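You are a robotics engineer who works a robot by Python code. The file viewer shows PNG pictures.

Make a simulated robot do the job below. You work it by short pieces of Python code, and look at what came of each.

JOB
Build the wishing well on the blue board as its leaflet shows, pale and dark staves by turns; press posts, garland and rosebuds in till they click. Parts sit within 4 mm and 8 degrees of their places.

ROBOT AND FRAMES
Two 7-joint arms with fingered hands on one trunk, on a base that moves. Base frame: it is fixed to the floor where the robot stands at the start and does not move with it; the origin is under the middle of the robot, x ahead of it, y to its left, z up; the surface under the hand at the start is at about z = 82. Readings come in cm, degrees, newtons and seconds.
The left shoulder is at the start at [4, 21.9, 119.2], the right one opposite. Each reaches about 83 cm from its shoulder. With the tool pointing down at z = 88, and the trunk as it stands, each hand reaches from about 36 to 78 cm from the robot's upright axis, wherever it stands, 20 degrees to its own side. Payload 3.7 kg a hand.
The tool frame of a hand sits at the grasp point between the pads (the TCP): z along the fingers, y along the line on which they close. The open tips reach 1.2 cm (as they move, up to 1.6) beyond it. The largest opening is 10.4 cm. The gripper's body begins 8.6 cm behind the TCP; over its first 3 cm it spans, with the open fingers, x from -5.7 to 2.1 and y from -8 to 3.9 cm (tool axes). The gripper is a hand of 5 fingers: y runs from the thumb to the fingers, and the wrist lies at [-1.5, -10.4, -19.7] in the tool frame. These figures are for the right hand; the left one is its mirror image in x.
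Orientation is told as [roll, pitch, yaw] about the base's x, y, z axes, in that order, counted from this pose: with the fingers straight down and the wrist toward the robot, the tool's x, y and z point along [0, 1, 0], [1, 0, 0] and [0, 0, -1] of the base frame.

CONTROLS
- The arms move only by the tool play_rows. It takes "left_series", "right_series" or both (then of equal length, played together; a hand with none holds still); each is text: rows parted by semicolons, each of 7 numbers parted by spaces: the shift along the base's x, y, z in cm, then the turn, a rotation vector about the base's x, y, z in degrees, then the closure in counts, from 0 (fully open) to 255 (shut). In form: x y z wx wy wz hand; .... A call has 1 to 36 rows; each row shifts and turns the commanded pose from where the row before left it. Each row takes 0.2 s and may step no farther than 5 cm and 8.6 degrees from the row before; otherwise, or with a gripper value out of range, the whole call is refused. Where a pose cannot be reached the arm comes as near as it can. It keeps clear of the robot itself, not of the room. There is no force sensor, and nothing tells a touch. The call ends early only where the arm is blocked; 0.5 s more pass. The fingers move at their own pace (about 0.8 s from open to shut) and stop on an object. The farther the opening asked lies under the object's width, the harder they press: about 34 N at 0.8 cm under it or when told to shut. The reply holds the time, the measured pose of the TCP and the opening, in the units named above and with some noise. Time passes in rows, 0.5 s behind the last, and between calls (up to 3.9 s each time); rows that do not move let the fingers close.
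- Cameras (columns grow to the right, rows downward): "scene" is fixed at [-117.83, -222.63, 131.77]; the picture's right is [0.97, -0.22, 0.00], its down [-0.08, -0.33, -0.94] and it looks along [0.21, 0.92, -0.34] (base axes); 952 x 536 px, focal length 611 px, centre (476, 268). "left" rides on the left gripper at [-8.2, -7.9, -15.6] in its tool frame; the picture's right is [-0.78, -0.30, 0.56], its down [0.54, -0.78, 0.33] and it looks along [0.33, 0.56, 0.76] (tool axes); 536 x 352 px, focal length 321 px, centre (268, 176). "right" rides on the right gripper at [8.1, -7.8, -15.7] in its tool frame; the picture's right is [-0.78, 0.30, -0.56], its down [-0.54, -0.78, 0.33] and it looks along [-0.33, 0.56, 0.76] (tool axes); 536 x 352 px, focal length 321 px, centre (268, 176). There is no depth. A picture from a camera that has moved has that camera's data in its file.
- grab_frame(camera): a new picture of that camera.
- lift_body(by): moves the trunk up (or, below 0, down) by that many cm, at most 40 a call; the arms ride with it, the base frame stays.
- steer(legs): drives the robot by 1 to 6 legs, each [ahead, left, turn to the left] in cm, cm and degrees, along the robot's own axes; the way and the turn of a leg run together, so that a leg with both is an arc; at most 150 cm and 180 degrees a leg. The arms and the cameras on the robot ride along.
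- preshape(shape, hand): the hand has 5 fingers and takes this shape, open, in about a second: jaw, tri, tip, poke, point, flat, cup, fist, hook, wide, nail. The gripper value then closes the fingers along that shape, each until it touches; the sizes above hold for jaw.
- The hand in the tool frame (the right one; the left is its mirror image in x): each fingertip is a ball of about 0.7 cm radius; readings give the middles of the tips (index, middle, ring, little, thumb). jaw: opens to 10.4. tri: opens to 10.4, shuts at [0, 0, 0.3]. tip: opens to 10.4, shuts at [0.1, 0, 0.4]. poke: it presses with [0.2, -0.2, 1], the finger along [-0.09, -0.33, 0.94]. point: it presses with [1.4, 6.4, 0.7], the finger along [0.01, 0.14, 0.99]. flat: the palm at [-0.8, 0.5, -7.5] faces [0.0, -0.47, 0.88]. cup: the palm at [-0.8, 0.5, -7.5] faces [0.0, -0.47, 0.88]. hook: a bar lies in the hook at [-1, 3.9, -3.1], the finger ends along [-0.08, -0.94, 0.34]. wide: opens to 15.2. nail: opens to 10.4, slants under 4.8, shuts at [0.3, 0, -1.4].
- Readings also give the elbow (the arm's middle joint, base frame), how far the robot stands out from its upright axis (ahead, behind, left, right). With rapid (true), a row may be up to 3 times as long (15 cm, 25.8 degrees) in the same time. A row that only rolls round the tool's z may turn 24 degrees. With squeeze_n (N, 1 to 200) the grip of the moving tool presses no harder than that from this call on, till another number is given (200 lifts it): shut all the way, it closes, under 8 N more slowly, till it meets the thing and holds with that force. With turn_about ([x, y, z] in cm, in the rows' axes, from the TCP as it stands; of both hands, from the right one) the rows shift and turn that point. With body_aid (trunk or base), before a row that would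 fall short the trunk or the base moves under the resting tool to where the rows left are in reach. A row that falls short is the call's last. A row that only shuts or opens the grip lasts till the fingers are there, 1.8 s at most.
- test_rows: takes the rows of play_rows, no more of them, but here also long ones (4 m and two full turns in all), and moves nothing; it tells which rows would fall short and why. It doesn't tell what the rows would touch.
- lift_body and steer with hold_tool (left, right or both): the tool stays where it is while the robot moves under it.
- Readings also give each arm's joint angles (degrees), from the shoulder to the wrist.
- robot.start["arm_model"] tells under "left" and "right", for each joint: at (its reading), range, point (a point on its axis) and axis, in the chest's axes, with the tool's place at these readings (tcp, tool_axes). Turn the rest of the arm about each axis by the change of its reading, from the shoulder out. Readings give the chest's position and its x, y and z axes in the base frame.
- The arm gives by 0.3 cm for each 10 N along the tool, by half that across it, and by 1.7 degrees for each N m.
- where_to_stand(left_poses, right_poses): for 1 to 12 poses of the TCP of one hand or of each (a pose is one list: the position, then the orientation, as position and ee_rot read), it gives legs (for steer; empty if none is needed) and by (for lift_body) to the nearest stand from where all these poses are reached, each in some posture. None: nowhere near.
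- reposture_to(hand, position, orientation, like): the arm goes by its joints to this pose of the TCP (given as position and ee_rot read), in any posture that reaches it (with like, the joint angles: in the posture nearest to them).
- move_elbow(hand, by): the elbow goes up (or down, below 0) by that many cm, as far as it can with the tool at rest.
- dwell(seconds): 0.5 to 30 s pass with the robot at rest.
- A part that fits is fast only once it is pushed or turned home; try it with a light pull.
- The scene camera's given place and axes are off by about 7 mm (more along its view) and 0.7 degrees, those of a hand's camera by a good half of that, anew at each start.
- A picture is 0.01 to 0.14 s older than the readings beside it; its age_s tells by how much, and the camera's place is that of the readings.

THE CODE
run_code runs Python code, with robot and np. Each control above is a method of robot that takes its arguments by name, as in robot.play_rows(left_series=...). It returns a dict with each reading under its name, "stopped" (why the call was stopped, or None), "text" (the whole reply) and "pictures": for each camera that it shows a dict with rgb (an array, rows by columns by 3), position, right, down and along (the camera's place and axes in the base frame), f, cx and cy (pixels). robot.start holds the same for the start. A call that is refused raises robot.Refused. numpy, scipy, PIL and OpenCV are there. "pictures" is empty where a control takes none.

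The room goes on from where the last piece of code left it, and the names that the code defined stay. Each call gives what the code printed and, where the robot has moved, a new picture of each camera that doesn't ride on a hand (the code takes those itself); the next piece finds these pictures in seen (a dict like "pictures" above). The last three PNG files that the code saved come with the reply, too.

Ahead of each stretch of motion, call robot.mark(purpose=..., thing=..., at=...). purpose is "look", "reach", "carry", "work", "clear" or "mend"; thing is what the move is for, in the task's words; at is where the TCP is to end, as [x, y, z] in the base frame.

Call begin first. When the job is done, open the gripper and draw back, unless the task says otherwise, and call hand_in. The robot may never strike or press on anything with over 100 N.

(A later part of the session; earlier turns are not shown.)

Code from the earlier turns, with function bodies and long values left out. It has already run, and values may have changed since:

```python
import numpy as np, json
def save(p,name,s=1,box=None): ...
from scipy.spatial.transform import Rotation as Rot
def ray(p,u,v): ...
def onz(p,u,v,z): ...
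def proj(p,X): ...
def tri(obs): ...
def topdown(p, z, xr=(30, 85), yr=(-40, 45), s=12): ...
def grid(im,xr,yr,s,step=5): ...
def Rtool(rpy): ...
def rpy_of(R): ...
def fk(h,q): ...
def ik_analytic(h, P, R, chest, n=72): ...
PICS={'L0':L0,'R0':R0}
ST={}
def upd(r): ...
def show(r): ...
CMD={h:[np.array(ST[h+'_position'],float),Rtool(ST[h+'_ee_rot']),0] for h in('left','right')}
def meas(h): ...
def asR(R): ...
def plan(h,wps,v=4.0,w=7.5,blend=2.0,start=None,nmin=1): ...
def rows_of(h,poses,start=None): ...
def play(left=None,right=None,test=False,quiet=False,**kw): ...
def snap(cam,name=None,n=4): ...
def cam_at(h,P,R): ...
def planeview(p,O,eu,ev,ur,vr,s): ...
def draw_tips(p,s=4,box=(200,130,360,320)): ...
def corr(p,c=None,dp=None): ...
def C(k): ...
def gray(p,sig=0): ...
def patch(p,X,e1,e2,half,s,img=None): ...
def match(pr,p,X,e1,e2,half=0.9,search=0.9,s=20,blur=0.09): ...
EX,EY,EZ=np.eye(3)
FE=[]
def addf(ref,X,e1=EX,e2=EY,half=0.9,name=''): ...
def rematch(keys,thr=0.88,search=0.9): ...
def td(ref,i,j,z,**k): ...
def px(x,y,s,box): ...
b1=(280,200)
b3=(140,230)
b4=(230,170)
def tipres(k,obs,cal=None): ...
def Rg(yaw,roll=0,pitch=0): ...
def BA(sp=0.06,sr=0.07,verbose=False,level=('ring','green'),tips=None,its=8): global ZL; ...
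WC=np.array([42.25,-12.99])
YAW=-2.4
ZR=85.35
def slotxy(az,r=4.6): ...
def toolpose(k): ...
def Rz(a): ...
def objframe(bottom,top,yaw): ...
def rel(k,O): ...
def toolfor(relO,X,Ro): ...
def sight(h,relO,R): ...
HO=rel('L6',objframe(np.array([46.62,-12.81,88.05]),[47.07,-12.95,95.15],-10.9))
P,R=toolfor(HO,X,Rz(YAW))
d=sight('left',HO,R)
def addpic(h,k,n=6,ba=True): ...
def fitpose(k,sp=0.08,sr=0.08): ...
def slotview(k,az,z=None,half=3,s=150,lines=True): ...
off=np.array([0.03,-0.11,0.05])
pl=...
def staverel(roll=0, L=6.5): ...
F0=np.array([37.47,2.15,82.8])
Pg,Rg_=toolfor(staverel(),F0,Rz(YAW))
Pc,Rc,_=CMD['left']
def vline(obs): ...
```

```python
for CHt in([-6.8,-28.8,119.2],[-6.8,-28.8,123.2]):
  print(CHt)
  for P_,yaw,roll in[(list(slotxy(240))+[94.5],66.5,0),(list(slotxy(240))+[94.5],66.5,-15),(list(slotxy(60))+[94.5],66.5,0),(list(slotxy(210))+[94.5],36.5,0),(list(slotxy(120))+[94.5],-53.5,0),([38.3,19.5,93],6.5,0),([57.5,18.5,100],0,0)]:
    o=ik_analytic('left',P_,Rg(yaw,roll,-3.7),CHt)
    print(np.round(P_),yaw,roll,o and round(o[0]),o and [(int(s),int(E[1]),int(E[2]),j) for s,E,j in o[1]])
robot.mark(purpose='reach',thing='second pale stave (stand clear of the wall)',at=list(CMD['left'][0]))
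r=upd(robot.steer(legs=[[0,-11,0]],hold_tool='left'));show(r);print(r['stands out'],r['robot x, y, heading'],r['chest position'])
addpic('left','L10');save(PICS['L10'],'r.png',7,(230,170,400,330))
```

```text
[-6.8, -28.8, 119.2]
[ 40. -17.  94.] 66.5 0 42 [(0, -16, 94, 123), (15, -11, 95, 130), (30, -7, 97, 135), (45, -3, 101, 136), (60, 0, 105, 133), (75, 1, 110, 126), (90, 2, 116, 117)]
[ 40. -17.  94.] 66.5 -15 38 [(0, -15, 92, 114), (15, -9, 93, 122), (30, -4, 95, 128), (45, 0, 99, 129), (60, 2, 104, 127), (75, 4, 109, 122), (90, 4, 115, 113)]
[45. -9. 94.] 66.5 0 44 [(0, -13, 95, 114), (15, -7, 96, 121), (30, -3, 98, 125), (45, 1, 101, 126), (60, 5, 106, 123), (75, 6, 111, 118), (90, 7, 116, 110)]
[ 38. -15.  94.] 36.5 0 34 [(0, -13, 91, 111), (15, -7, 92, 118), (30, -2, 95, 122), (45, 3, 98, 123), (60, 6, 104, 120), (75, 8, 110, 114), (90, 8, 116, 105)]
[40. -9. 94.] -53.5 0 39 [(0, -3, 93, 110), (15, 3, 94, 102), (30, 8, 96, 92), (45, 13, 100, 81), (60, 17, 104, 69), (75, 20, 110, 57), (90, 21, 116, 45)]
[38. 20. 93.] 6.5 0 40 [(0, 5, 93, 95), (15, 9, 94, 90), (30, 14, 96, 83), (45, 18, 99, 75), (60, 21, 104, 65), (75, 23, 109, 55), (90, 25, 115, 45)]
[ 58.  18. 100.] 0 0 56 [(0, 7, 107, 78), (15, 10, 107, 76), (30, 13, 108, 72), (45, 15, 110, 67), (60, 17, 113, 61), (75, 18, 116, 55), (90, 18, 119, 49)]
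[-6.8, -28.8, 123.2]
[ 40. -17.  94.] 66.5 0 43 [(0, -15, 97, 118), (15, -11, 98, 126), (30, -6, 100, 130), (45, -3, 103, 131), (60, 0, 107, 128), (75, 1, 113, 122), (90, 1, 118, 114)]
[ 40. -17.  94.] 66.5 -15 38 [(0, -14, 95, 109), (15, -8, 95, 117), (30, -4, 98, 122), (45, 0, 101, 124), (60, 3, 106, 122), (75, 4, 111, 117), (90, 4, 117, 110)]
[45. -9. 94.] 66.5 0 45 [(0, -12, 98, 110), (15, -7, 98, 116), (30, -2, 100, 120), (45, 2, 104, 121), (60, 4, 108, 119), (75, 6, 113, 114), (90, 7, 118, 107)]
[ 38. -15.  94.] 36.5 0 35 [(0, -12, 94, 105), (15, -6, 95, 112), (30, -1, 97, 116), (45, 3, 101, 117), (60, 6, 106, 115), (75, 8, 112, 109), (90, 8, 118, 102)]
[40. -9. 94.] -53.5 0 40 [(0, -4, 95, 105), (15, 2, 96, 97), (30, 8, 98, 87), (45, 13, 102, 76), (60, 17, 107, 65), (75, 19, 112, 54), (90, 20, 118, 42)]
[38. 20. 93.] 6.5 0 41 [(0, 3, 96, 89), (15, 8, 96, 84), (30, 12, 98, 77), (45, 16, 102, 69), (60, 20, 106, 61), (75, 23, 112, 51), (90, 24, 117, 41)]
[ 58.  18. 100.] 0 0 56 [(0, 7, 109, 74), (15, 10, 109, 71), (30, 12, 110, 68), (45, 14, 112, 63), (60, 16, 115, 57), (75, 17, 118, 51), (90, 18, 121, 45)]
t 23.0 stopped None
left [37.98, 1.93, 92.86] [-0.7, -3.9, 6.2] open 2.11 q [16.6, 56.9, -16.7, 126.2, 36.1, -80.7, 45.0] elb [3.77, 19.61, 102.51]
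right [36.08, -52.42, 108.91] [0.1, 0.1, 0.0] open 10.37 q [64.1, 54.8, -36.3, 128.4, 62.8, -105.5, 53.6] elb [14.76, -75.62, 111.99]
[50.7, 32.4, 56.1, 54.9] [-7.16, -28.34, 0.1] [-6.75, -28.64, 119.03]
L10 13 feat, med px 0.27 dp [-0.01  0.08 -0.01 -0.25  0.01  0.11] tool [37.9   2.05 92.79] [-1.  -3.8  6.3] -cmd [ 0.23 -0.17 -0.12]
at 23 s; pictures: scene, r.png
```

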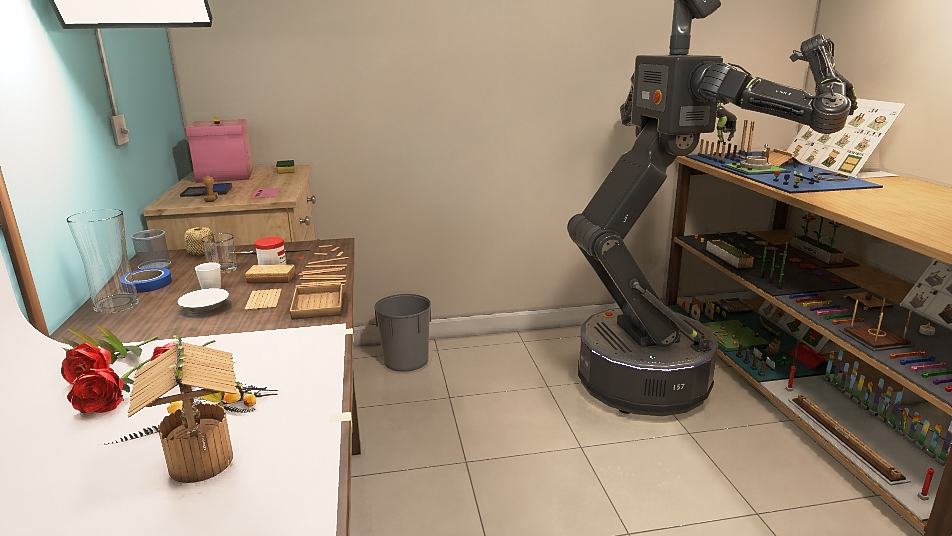

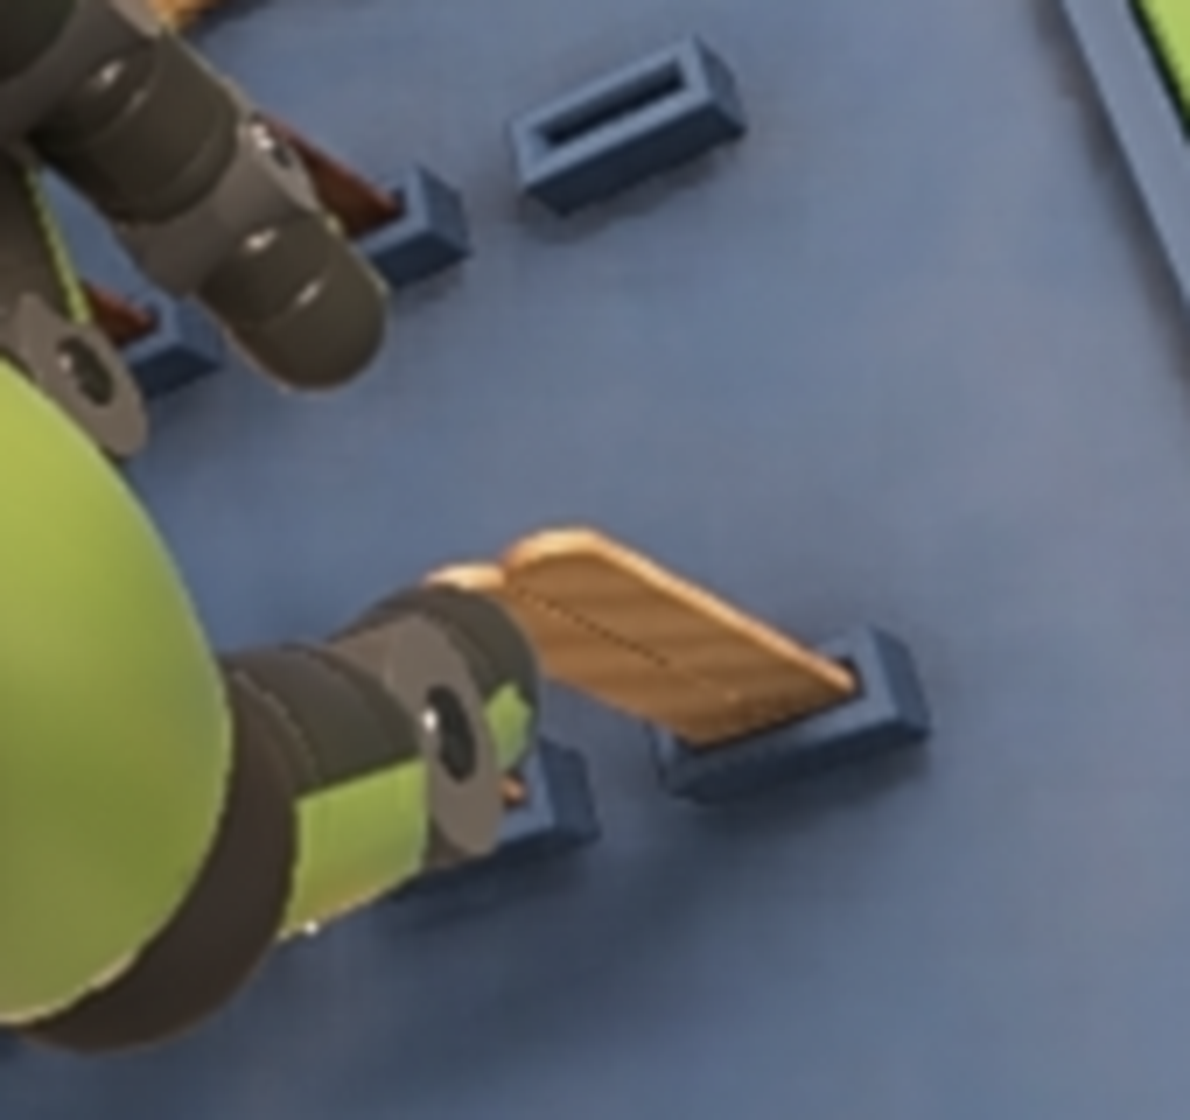

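```python
def slotyaw(az): 
    a=(az+180)%360-180
    if a>90: a-=180
    if a<-90: a+=180
    return a+YAW
def grip_stave(B,roll=0,L=6.5):
    global HO
    HO=staverel(roll,L);Pg,Rg_=toolfor(HO,B,Rz(YAW))
    pl=plan('left',[(Pg,Rg_,205)],v=2,blend=1);pl+=[[Pg,Rg_,255]]
    play(left=pl,squeeze_n=10);print(ST['left_fingertips'][0],ST['left_fingertips'][4])
def carry_stave(B,az,name,zc=88.7,via=[],zh=87.9,test=False):
    Ro=Rz(slotyaw(az));X=np.array([*slotxy(az),zh]);Pf,Rf=toolfor(HO,X,Ro)
    P1,R1=toolfor(HO,B+[0,0,1.8],Rz(YAW))
    B2=B+(X-B)*0.08;B2[2]=zc;P2,R2=toolfor(HO,B2,Rz(YAW))
    wps=[(P1,R1,255,1.5),(P2,R2,255,3)]
    for Xv,fr in via:
        wps.append((*toolfor(HO,Xv,Rz(YAW+(slotyaw(az)-YAW)*fr)),255))
    wps+=[(Pf+[0,0,max(zc-zh,0)],Rf,255),(Pf,Rf,255,2)]
    pl=plan('left',wps,blend=1.5)
    if test: return play(left=pl,test=True)
    robot.mark(purpose='carry',thing=name,at=list(Pf+[0,0,83.65-zh]))
    play(left=pl)
SB=(250,215,370,285)
B=np.array([37.5,2.08,82.8])
grip_stave(B);carry_stave(B,-60,'second pale stave')
addpic('left','L11');save(PICS['L11'],'l.png',2.5);save(PICS['L11'],'r.png',12,SB);print(ST['left_fingertips'][0],ST['left_fingertips'][4])
```

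```text
t 26.0 rows 4
left [37.96  1.82 89.29] [-0.7, -3.9, 6.2] err [ 0.26 -0.34 -0.02] [-0.1 -0.2 -0.3] open 0.01 q [12.5, 55.0, -18.6, 124.2, 30.9, -76.1, 45.5] elb [2.74, 18.91, 100.98]
[-0.2, 0.45, 0.46] [-0.07, -0.63, 0.36]
t 29.4 rows 12
left [ 44.89 -17.26  94.33] [-0.9, -4.0, -53.9] err [ 0.34 -0.06 -0.08] [-0.4  0.1 -0.4] open 0.01 q [46.3, 32.9, -36.9, 99.3, 64.5, -76.1, -11.7] elb [17.83, 9.73, 101.58]
L11 15 feat, med px 0.12 dp [ 0.21 -0.26  0.05 -0.21  0.    0.05] tool [ 44.98 -17.44  94.4 ] [ -1.1  -4.1 -53.8] -cmd [ 0.44 -0.23 -0.01]
[-0.34, 0.38, 0.39] [-0.07, -0.63, 0.36]
at 29 s; pictures: scene, l.png, r.png
```

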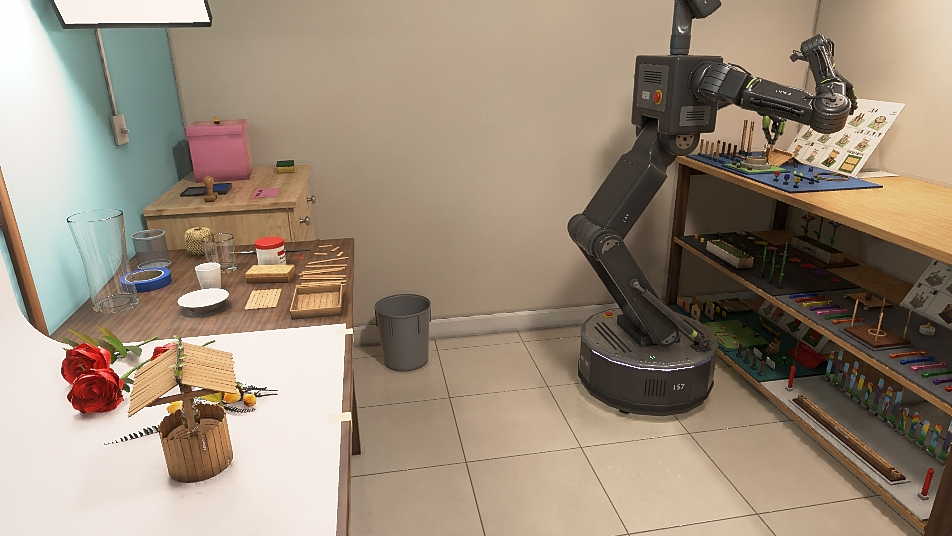

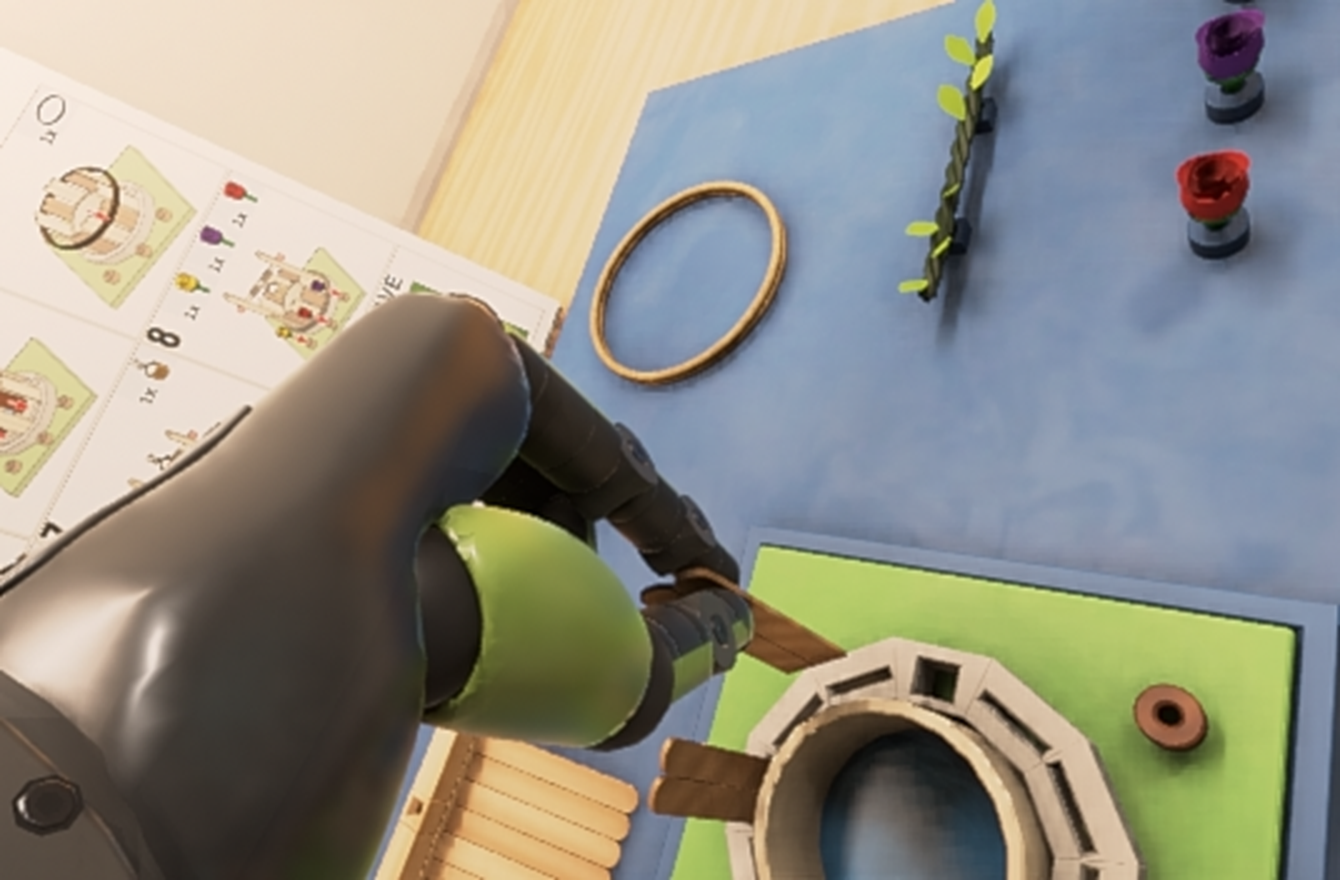

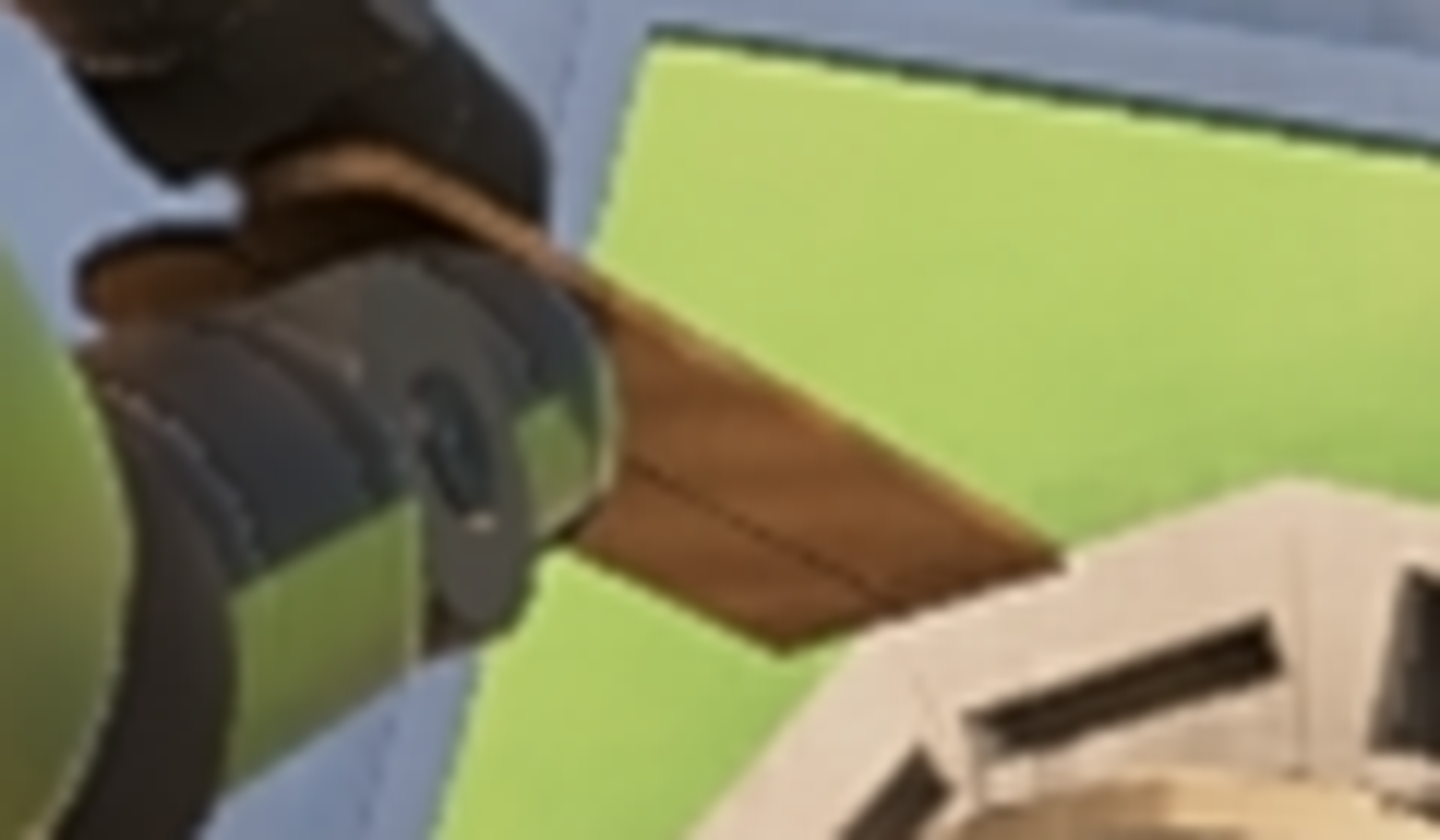

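```python
def ringX(): return np.array([f['X'] for f in FE if f['name']=='ring' and len([k for k in f['obs'] if k!='L3'])>1 and 'R0' in f['obs']])
RF=[f for f in FE if f['name']=='ring' and len(f['obs'])>3]
def reBA(verbose=False):
    global WC,ZR,ZG
    X0=np.mean([f['X'] for f in RF],0);BA(verbose=verbose);X1=np.mean([f['X'] for f in RF],0)
    WC=WC+(X1-X0)[:2];ZR=ZL['ring'];ZG=ZL['green'];print('WC',WC.round(2),ZR.round(2),(X1-X0).round(2))
reBA(True)
print(tipres('L4',[(0,px(303,303,7,b4)),(4,px(437,692,7,b4))]))
sh=np.array([0.25,-0.15,-0.05]);CMD['left'][0]=CMD['left'][0]+sh;PICS['L11']['cmd'][0]=PICS['L11']['cmd'][0]+sh
def stave_pose(k,cl,cr,notch,L=6.5,Ln=7.05,box=SB,s=12):
    # cl,cr: lower corners of the near face; notch: middle of the top
    p=C(k);P,R=toolpose(k);zb=(P+R@HO[0])[2]
    a=onz(p,*px(*cl,s,box),zb);b=onz(p,*px(*cr,s,box),zb);t=onz(p,*px(*notch,s,box),zb+Ln)
    e=(a-b)/np.linalg.norm(a-b);n=np.cross(e,EZ);m=(a+b)/2+0.1*n
    # the foot is square to the stave's length: raise one corner by the in-plane lean
    lean=(t-m)@e/Ln
    a=onz(p,*px(*cl,s,box),zb-lean);b=onz(p,*px(*cr,s,box),zb+lean)
    e=(a-b);w=np.linalg.norm(e);e[2]=0;e/=np.linalg.norm(e);n=np.cross(e,EZ);m=(a+b)/2+0.1*n
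    yaw=np.degrees(np.arctan2(n[1],n[0]))
    O=objframe(m,t,yaw);r_=rel(k,O)
    print('foot',m.round(2),'w %.2f yaw %.1f lean(n,e) %.1f %.1f'%(w,yaw,np.degrees((t-m)@n/Ln),np.degrees((t-m)@e/Ln)),'rel',r_[0].round(2),'top rel',(R.T@(t-P)).round(2))
    return r_
_=stave_pose('L6',(773,618),(1052,522),(262,262))
H2=stave_pose('L11',(783,660),(1072,565),(243,215))
P,R=toolpose('L11');print(P,P-CMD['left'][0],slotxy(-60))
save(slotview('L11',-60),'l.png')
```

```text
median px 0.04 cal [-0.65 -0.01  0.13  0.27 -0.06  0.29 -0.1   0.02 -0.21  0.33 -0.05  0.26] 
sd [0.09 0.08 0.09 0.1  0.08 0.07 0.12 0.12 0.11 0.12 0.12 0.11] levels [85.42 83.71]
L0 2 [-0.05 -0.02 -0.04  0.    0.06 -0.03]
L1 32 [-0.05 -0.06  0.06 -0.03  0.   -0.01]
L10 14 [-0.01 -0.    0.01 -0.01  0.01  0.04]
L11 16 [ 0.04 -0.05  0.02 -0.06 -0.02  0.03]
L2 43 [-0.04 -0.09 -0.05 -0.05  0.05 -0.05]
L3 65 [-0.06  0.05  0.03  0.1  -0.1  -0.05]
L3b 64 [-0.04  0.04 -0.01 -0.03  0.05  0.01]
L4 19 [ 0.05  0.1  -0.05  0.05  0.03  0.02]
L5 14 [-0.04 -0.05 -0.   -0.01  0.01 -0.  ]
L6 61 [ 0.02  0.06  0.01 -0.01 -0.02  0.03]
L7 55 [ 0.09  0.01 -0.    0.    0.01 -0.05]
L8 41 [ 0.08 -0.01 -0.01  0.02 -0.01 -0.02]
L9 13 [ 0.    0.02  0.02  0.01 -0.03  0.01]
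R0 71 [ 0.02  0.05  0.    0.07 -0.02  0.03]
R1 10 [-0.02 -0.05  0.   -0.06  0.01 -0.03]
WC [ 42.42 -12.74] 85.42 [0.17 0.25 0.07]
[[ 0.21007336 -1.7813045 ]
 [-1.19592137 -1.84490331]]
foot [ 46.78 -12.56  88.11] w 1.92 yaw -10.7 lean(n,e) 3.9 -0.5 rel [ 0.29 -0.43  6.49] top rel [ 0.19  0.03 -0.56]
foot [ 44.84 -16.88  87.86] w 1.98 yaw -63.3 lean(n,e) 4.2 1.0 rel [ 0.31 -0.7   6.48] top rel [ 0.22  0.32 -0.52]
[ 44.82633309 -17.19091528  94.37302564] [0.02898555 0.16026671 0.00949728] [ 44.55545415 -16.81903481]
at 29 s; pictures: l.png
```

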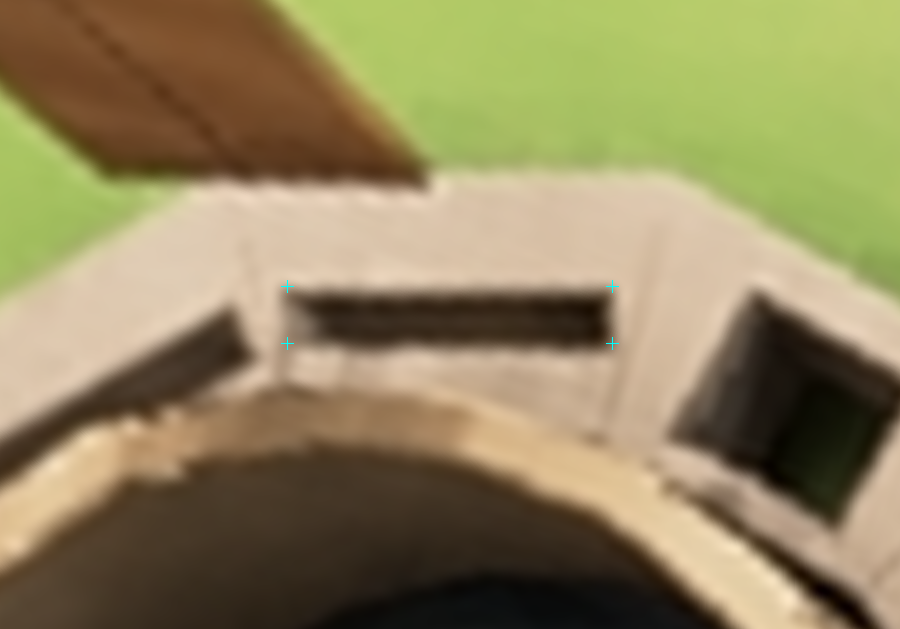

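```python
def hover(az,k,kn,h=0.55):
    global INS
    X=np.array([*slotxy(az),ZR]);P,R=toolfor(HO,X,Rz(slotyaw(az)));d=sight('left',HO,R)
    Pa,Ra=toolpose(k);dR=CMD['left'][1]@Ra.T;off=CMD['left'][0]-Pa
    INS=dict(P=P+off,R=dR@R,d=d,az=az,h=h)
    play(left=plan('left',[(INS['P']-h*d,INS['R'],255)],v=1.5,w=4,blend=1))
    addpic('left',kn);save(slotview(kn,az),'l.png');save(PICS[kn],'r.png',12,SB)
    P2,R2=toolpose(kn);e=(P-h*d)-P2;e=e+d*e[2];n=Rz(slotyaw(az))@EX
    INS['dz']=((P-h*d)-P2)[2]
    print('predicted correction: away %.2f right %.2f, dz %.2f'%(e@n,-(e@np.cross(EZ,n)),INS['dz']))
def insert(away,right,kn,dyaw=0,depth=1.6):
    az=INS['az'];n=Rz(slotyaw(az))@EX;d=INS['d']
    P=INS['P']+away*n-right*np.cross(EZ,n)-d*INS['dz'];R=Rz(dyaw)@INS['R']
    P=P+INS['R']@HO[0]-R@HO[0]
    pl=plan('left',[(P-0.3*d,R,255),(P+0.15*d,R,255,0.3),(P+[0,0,-0.6],R,255,0.5),(P+[0,0,-depth],R,255,0.7)],v=0.4,blend=0.5)
    play(left=pl)
    addpic('left',kn);save(slotview(kn,az),'l.png');save(PICS[kn],'r.png',12,SB);print(ST['left_fingertips'][0],ST['left_fingertips'][4])
HO=stave_pose('L11',(783,660),(1072,565),(248,232))
hover(-60,'L11','L12')
```

```text
foot [ 44.84 -16.88  87.86] w 1.98 yaw -63.3 lean(n,e) 3.4 0.9 rel [ 0.31 -0.7   6.48] top rel [ 0.22  0.22 -0.53]
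t 30.3 rows 2
left [ 44.03 -16.79  92.47] [-0.4, -7.4, -53.1] err [ 0.09  0.12 -0.  ] [-0.3  0.  -0.5] open 0.01 q [40.5, 35.5, -35.2, 102.7, 63.7, -70.6, -12.7] elb [15.24, 10.6, 100.04]
L12 17 feat, med px 0.12 dp [0.1  0.07 0.02 0.12 0.02 0.11] tool [ 43.93 -16.62  92.49] [ -0.5  -7.3 -53.1] -cmd [-0.01  0.3   0.02]
predicted correction: away 0.14 right 0.03, dz -0.01
at 30 s; pictures: scene, l.png, r.png
```

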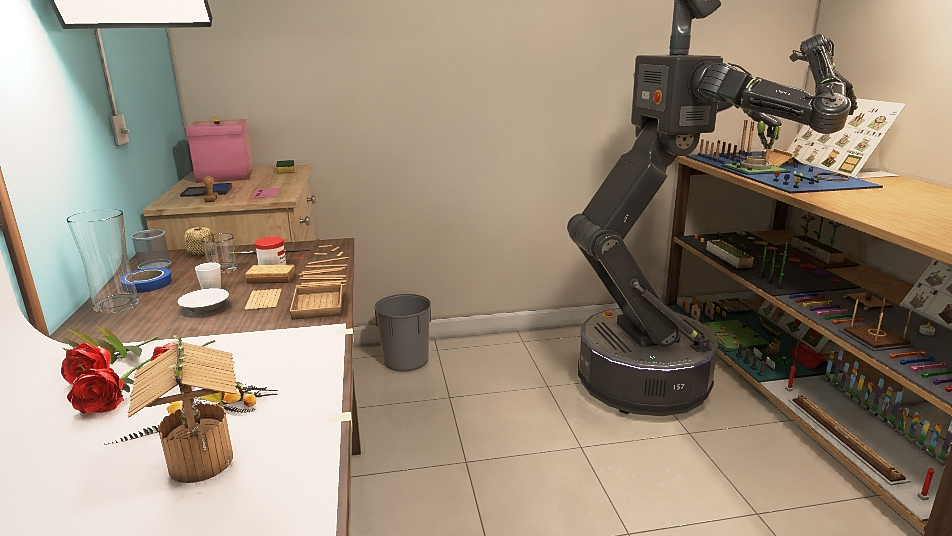

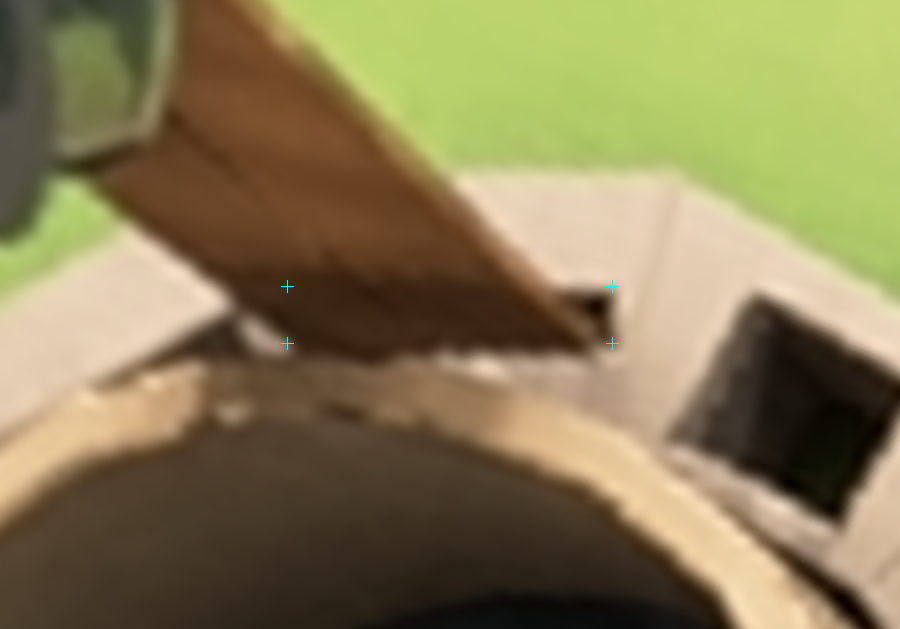

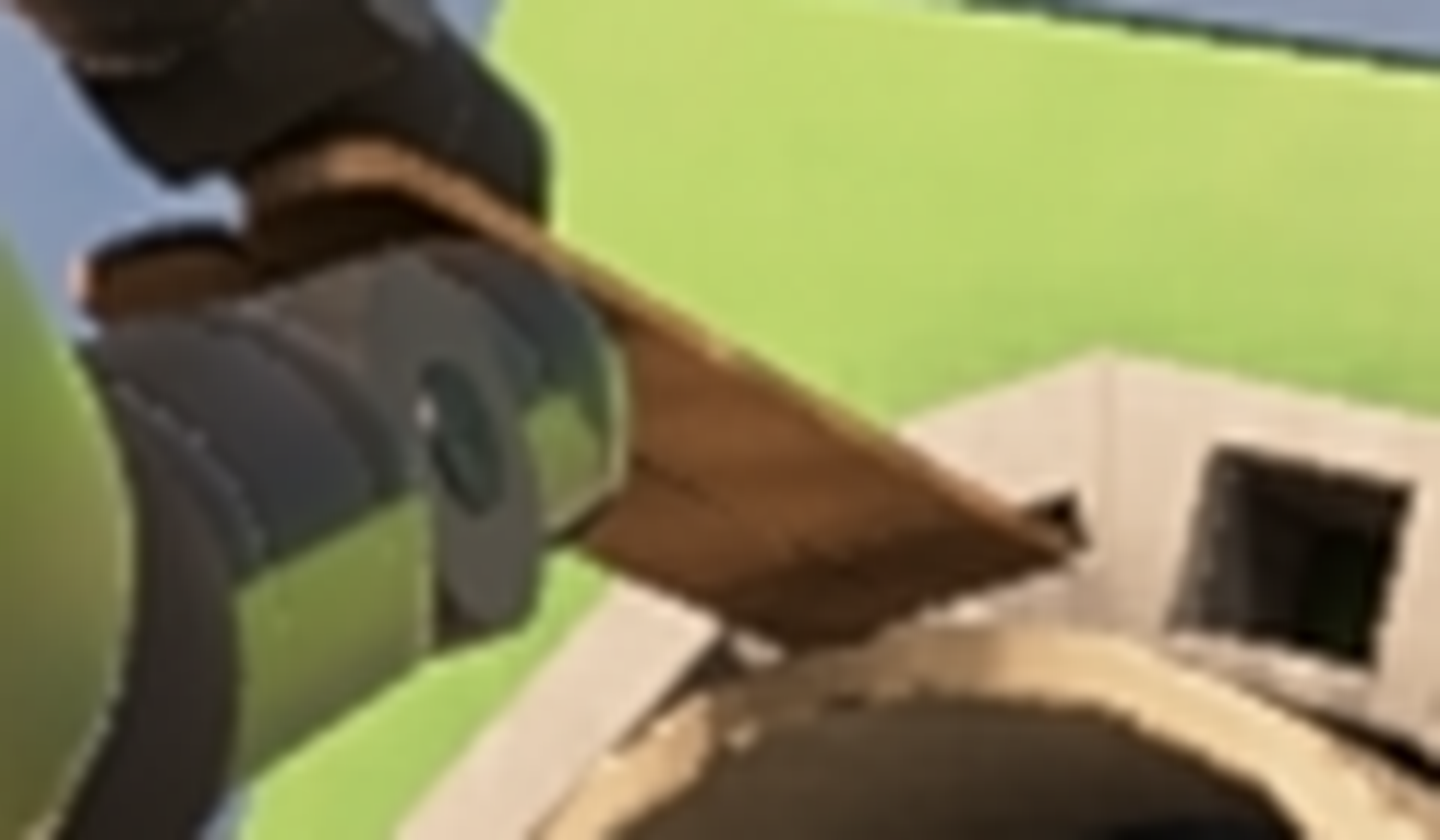

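```python
insert(0.15,0.0,'L13')
```

```text
t 32.0 rows 6
left [ 44.29 -17.07  90.39] [-0.5, -7.4, -53.2] err [-0.03  0.06  0.07] [-0.3  0.1 -0.6] open 0.01 q [38.9, 34.5, -36.2, 100.7, 62.4, -68.0, -14.4] elb [15.02, 10.28, 99.18]
L13 16 feat, med px 0.11 dp [ 0.03 -0.03  0.08  0.01 -0.05 -0.09] tool [ 44.27 -16.99  90.46] [ -0.6  -7.4 -53.1] -cmd [-0.05  0.14  0.15]
[-0.34, 0.38, 0.39] [-0.07, -0.63, 0.36]
at 32 s; pictures: scene, l.png, r.png
```

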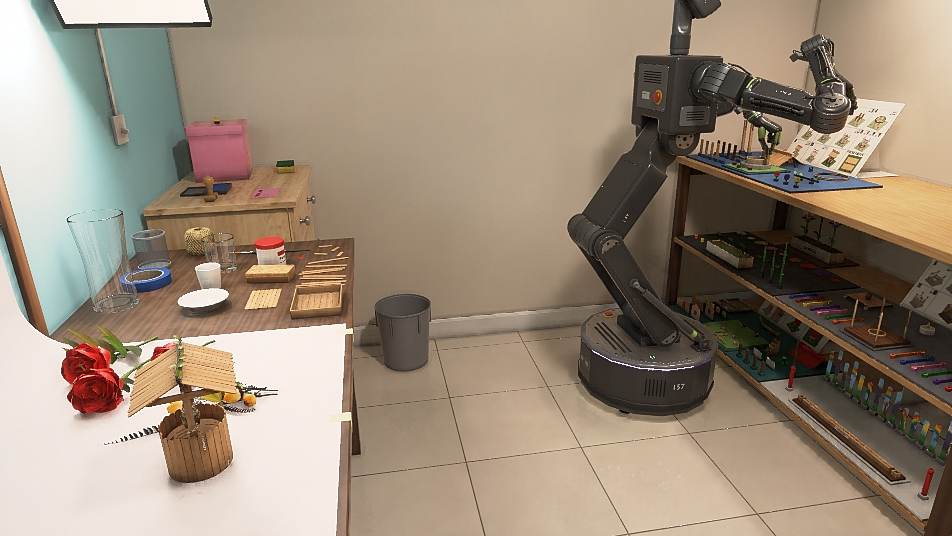

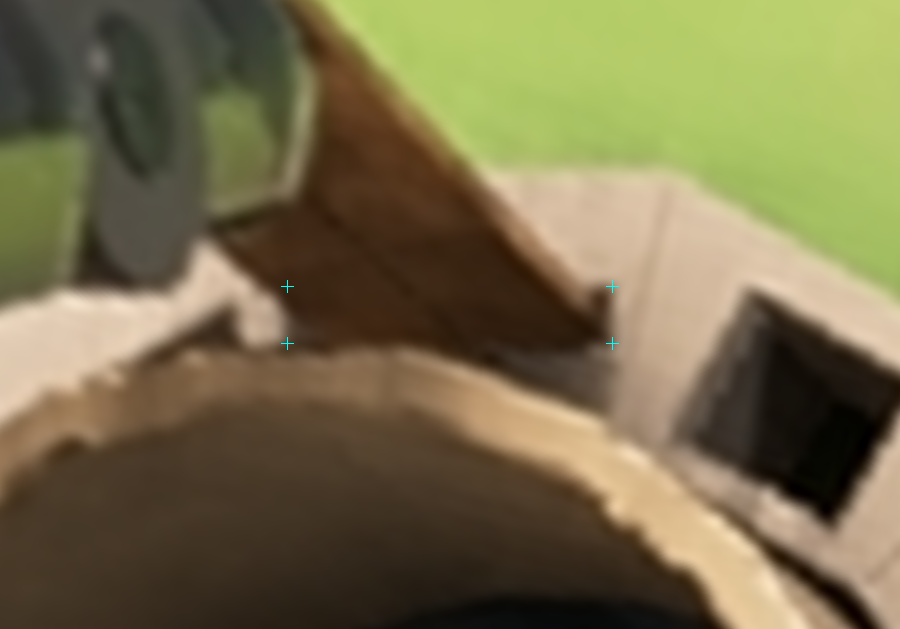

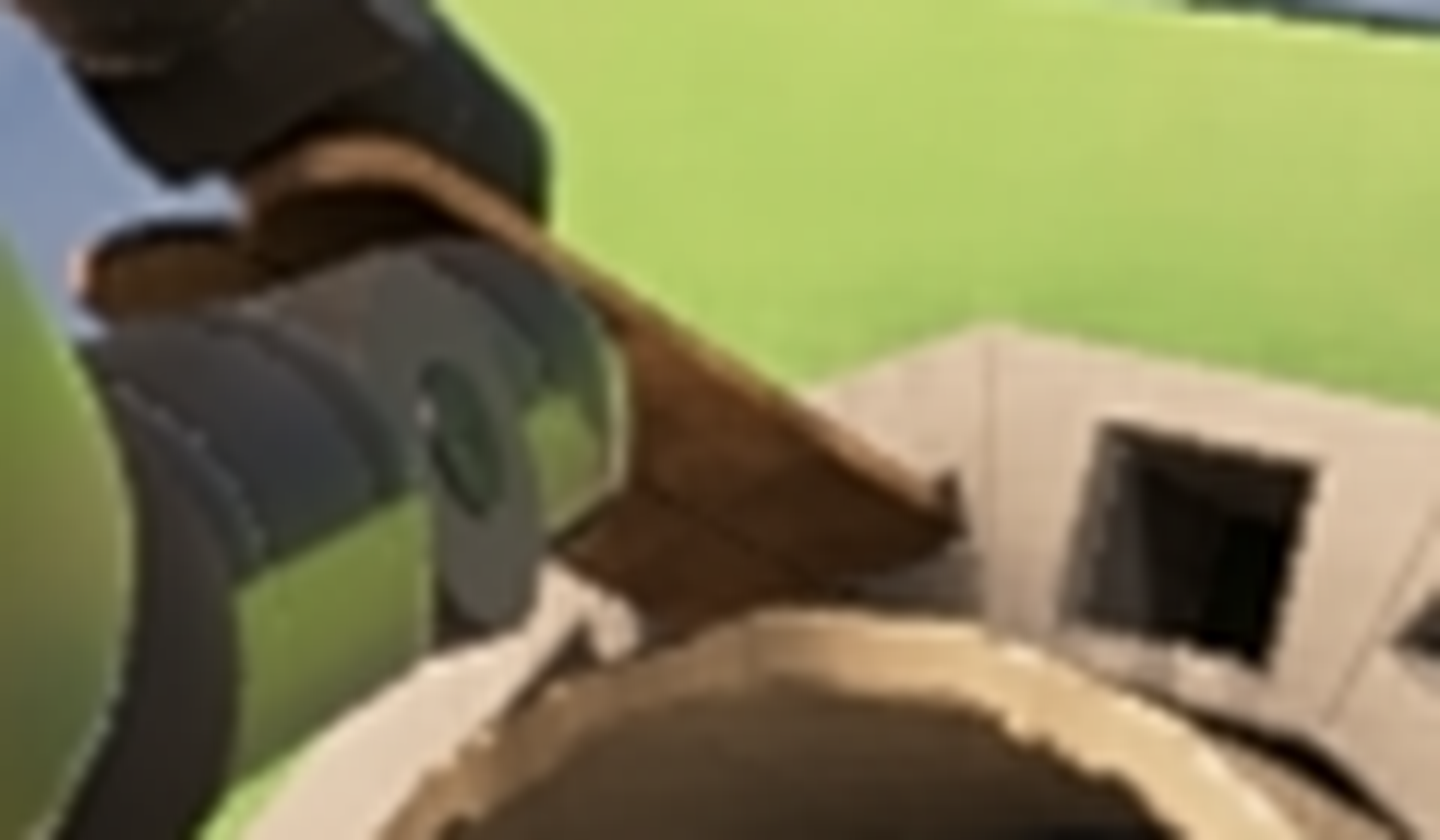

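```python
ZH=83.72;ZB=82.87
def holder_centre(k,uv): 
    return onz(C(k),*uv,ZH)+Rz(YAW)@np.array([-0.39,1.38,ZB-ZH])
print(tri([(C('L1'),*px(922,318,6,b1)),(C('L3b'),*px(1020,188,7,b3)),(C('L4'),*px(829,497,7,b4)),(C('L9'),*px(697,30,7,b4))]))
print(tri([(C('L1'),*px(965,378,6,b1)),(C('L3b'),*px(1078,242,7,b3)),(C('L4'),*px(903,596,7,b4)),(C('L9'),*px(752,122,7,b4))]))
print(holder_centre('L9',px(875,617,7,b4)),holder_centre('L9',px(538,728,7,b4)))
print(holder_centre('L9',px(697,30,7,b4)),holder_centre('L9',px(420,155,7,b4)),holder_centre('L1',px(682,420,6,b1)),holder_centre('L1',px(452,517,6,b1)),holder_centre('L1',px(250,603,6,b1)),holder_centre('L0',px(615,530,6,(380,230))))
def trial(h,wps):
    pl=plan(h,wps,v=12,w=22,blend=0.1);r=robot.test_rows(**{h+'_series':rows_of(h,pl)});print(r['text'][:420].split('left fingertips')[0].split('right fingertips')[0])
F1=np.array([37.9,6.7,82.87])
for az in(60,240):
  for roll,yw in((0,60),(-15,60),(-25,60),(0,-120)):
    H=staverel(roll);Pg,Rg_=toolfor(H,F1,Rz(YAW))
    print(az,roll,yw,end=': ')
    trial('left',[(Pg+[0,0,4],Rg_,0),(Pg,None,0),(Pg+[0,0,6],None,0),(*toolfor(H,[*slotxy(az),88.7],Rz(YAW+yw)),0),(*toolfor(H,[*slotxy(az),83.7],Rz(YAW+yw)),0)])
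```

```text
(array([46.02566963,  0.54862388, 83.81571079]), [array([ 0.1, -0.7]), array([-0.5,  0.1]), array([0.2, 0.4]), array([0.2, 0.3])])
(array([45.09556173,  0.56974689, 82.78205756]), [array([ 0.2, -0.3]), array([0.4, 1.3]), array([-0.3, -1.1]), array([-0.2, -0.2])])
[37.77229871  2.30114636 82.87      ] [37.98205461  6.66095123 82.87      ]
[45.79929091  1.98046704 82.87      ] [46.05384079  6.29757874 82.87      ] [45.86903789  6.14877179 82.87      ] [46.10141423 10.52116585 82.87      ] [46.31249617 14.73626248 82.87      ] [46.45162224 19.15952755 82.87      ]
60 0 60: every row is in reach

60 -15 60: every row is in reach

60 -25 60: every row is in reach

60 0 -120: every row is in reach

240 0 60: every row is in reach

240 -15 60: every row is in reach

240 -25 60: every row is in reach

240 0 -120: every row is in reach
at 32 s; pictures: scene
```

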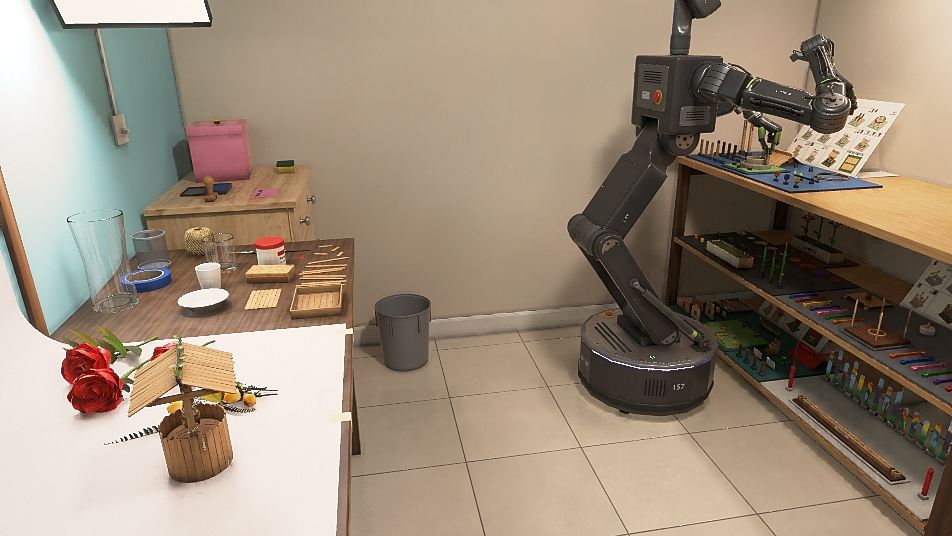

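```python
BK=[np.array([45.68,1.95,82.87])+i*4.3*(Rz(YAW)@EY) for i in range(5)]
FR=[np.array([37.72,2.29,82.87])+i*4.3*(Rz(YAW)@EY) for i in range(5)]
def staverel(roll=0,L=6.5):
    n=np.array([-0.16,0.983,0.09]);n/=np.linalg.norm(n);z=np.array([0,0,-1.]);z-=n*(n@z);z/=np.linalg.norm(z)
    z=Rot.from_rotvec(n*np.radians(-roll)).apply(z)
    c=np.array([-0.05,-0.1,0.35]);return c-z*(L-0.35),np.array([n,np.cross(z,n),z]).T
def next_stave(B,prev,name,roll=0,L=6.5,go=True,og=205):
    global HO
    Pc,Rc,_=CMD['left']
    robot.mark(purpose='clear',thing=prev,at=list(Pc+[0,0,3]))
    play(left=[[Pc,Rc,og]],quiet=True)
    HO=staverel(roll,L);Pg,Rg_=toolfor(HO,B,Rz(YAW))
    robot.mark(purpose='reach',thing=name,at=list(Pg))
    up=Pc.copy();up[2]=93.7;ab=Pg.copy();ab[2]=93.2
    wps=[(up,None,og,2.5),(ab,Rg_,205)]
    if go:
        pl=plan('left',wps+[(Pg,Rg_,205,2)],blend=1);pl+=[[Pg,Rg_,255]]
    else: pl=plan('left',wps,blend=1)
    play(left=pl,squeeze_n=10);print(ST['left_fingertips'][0],ST['left_fingertips'][4],'out to y',ST['stands out'][2]+ST['robot x, y, heading'][1])
def look1(k):
    addpic('left',k);save(PICS[k],'l.png',2.5);save(PICS[k],'r.png',12,SB);print(ST['left_fingertips'][0],ST['left_fingertips'][4])
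next_stave(FR[1],'second pale stave','third pale stave')
snap('left','G3');save(PICS['G3'],'s.png',7,(230,170,400,330))
carry_stave(FR[1],60,'third pale stave');look1('L14')
```

```text
t 38.2 rows 13
left [38.05  6.58 89.36] [-0.9, -5.1, 6.6] err [ 0.09 -0.07 -0.02] [-0.1 -0.  -0.3] open 0.0 q [4.4, 60.1, -9.3, 121.0, 36.1, -68.0, 41.1] elb [0.05, 20.59, 103.03]
[-0.15, 0.28, 0.45] [-0.02, -0.81, 0.19] out to y 28.890000000000004
t 41.2 rows 12
left [44.81 -8.74 94.68] [-0.7, -5.4, 66.6] err [-0.06  0.03  0.27] [ 0.3  0.  -0.3] open 0.0 q [83.1, 29.2, -91.1, 97.2, 51.1, -114.8, 128.9] elb [25.37, 7.05, 115.49]
L14 15 feat, med px 0.31 dp [ 0.15  0.06 -0.19 -0.01  0.02  0.01] tool [44.89 -8.8  94.56] [-0.6 -5.4 66.6] -cmd [ 0.02 -0.03  0.15]
[-0.15, 0.28, 0.45] [-0.05, -0.84, 0.28]
at 41 s; pictures: scene, s.png, l.png, r.png
```

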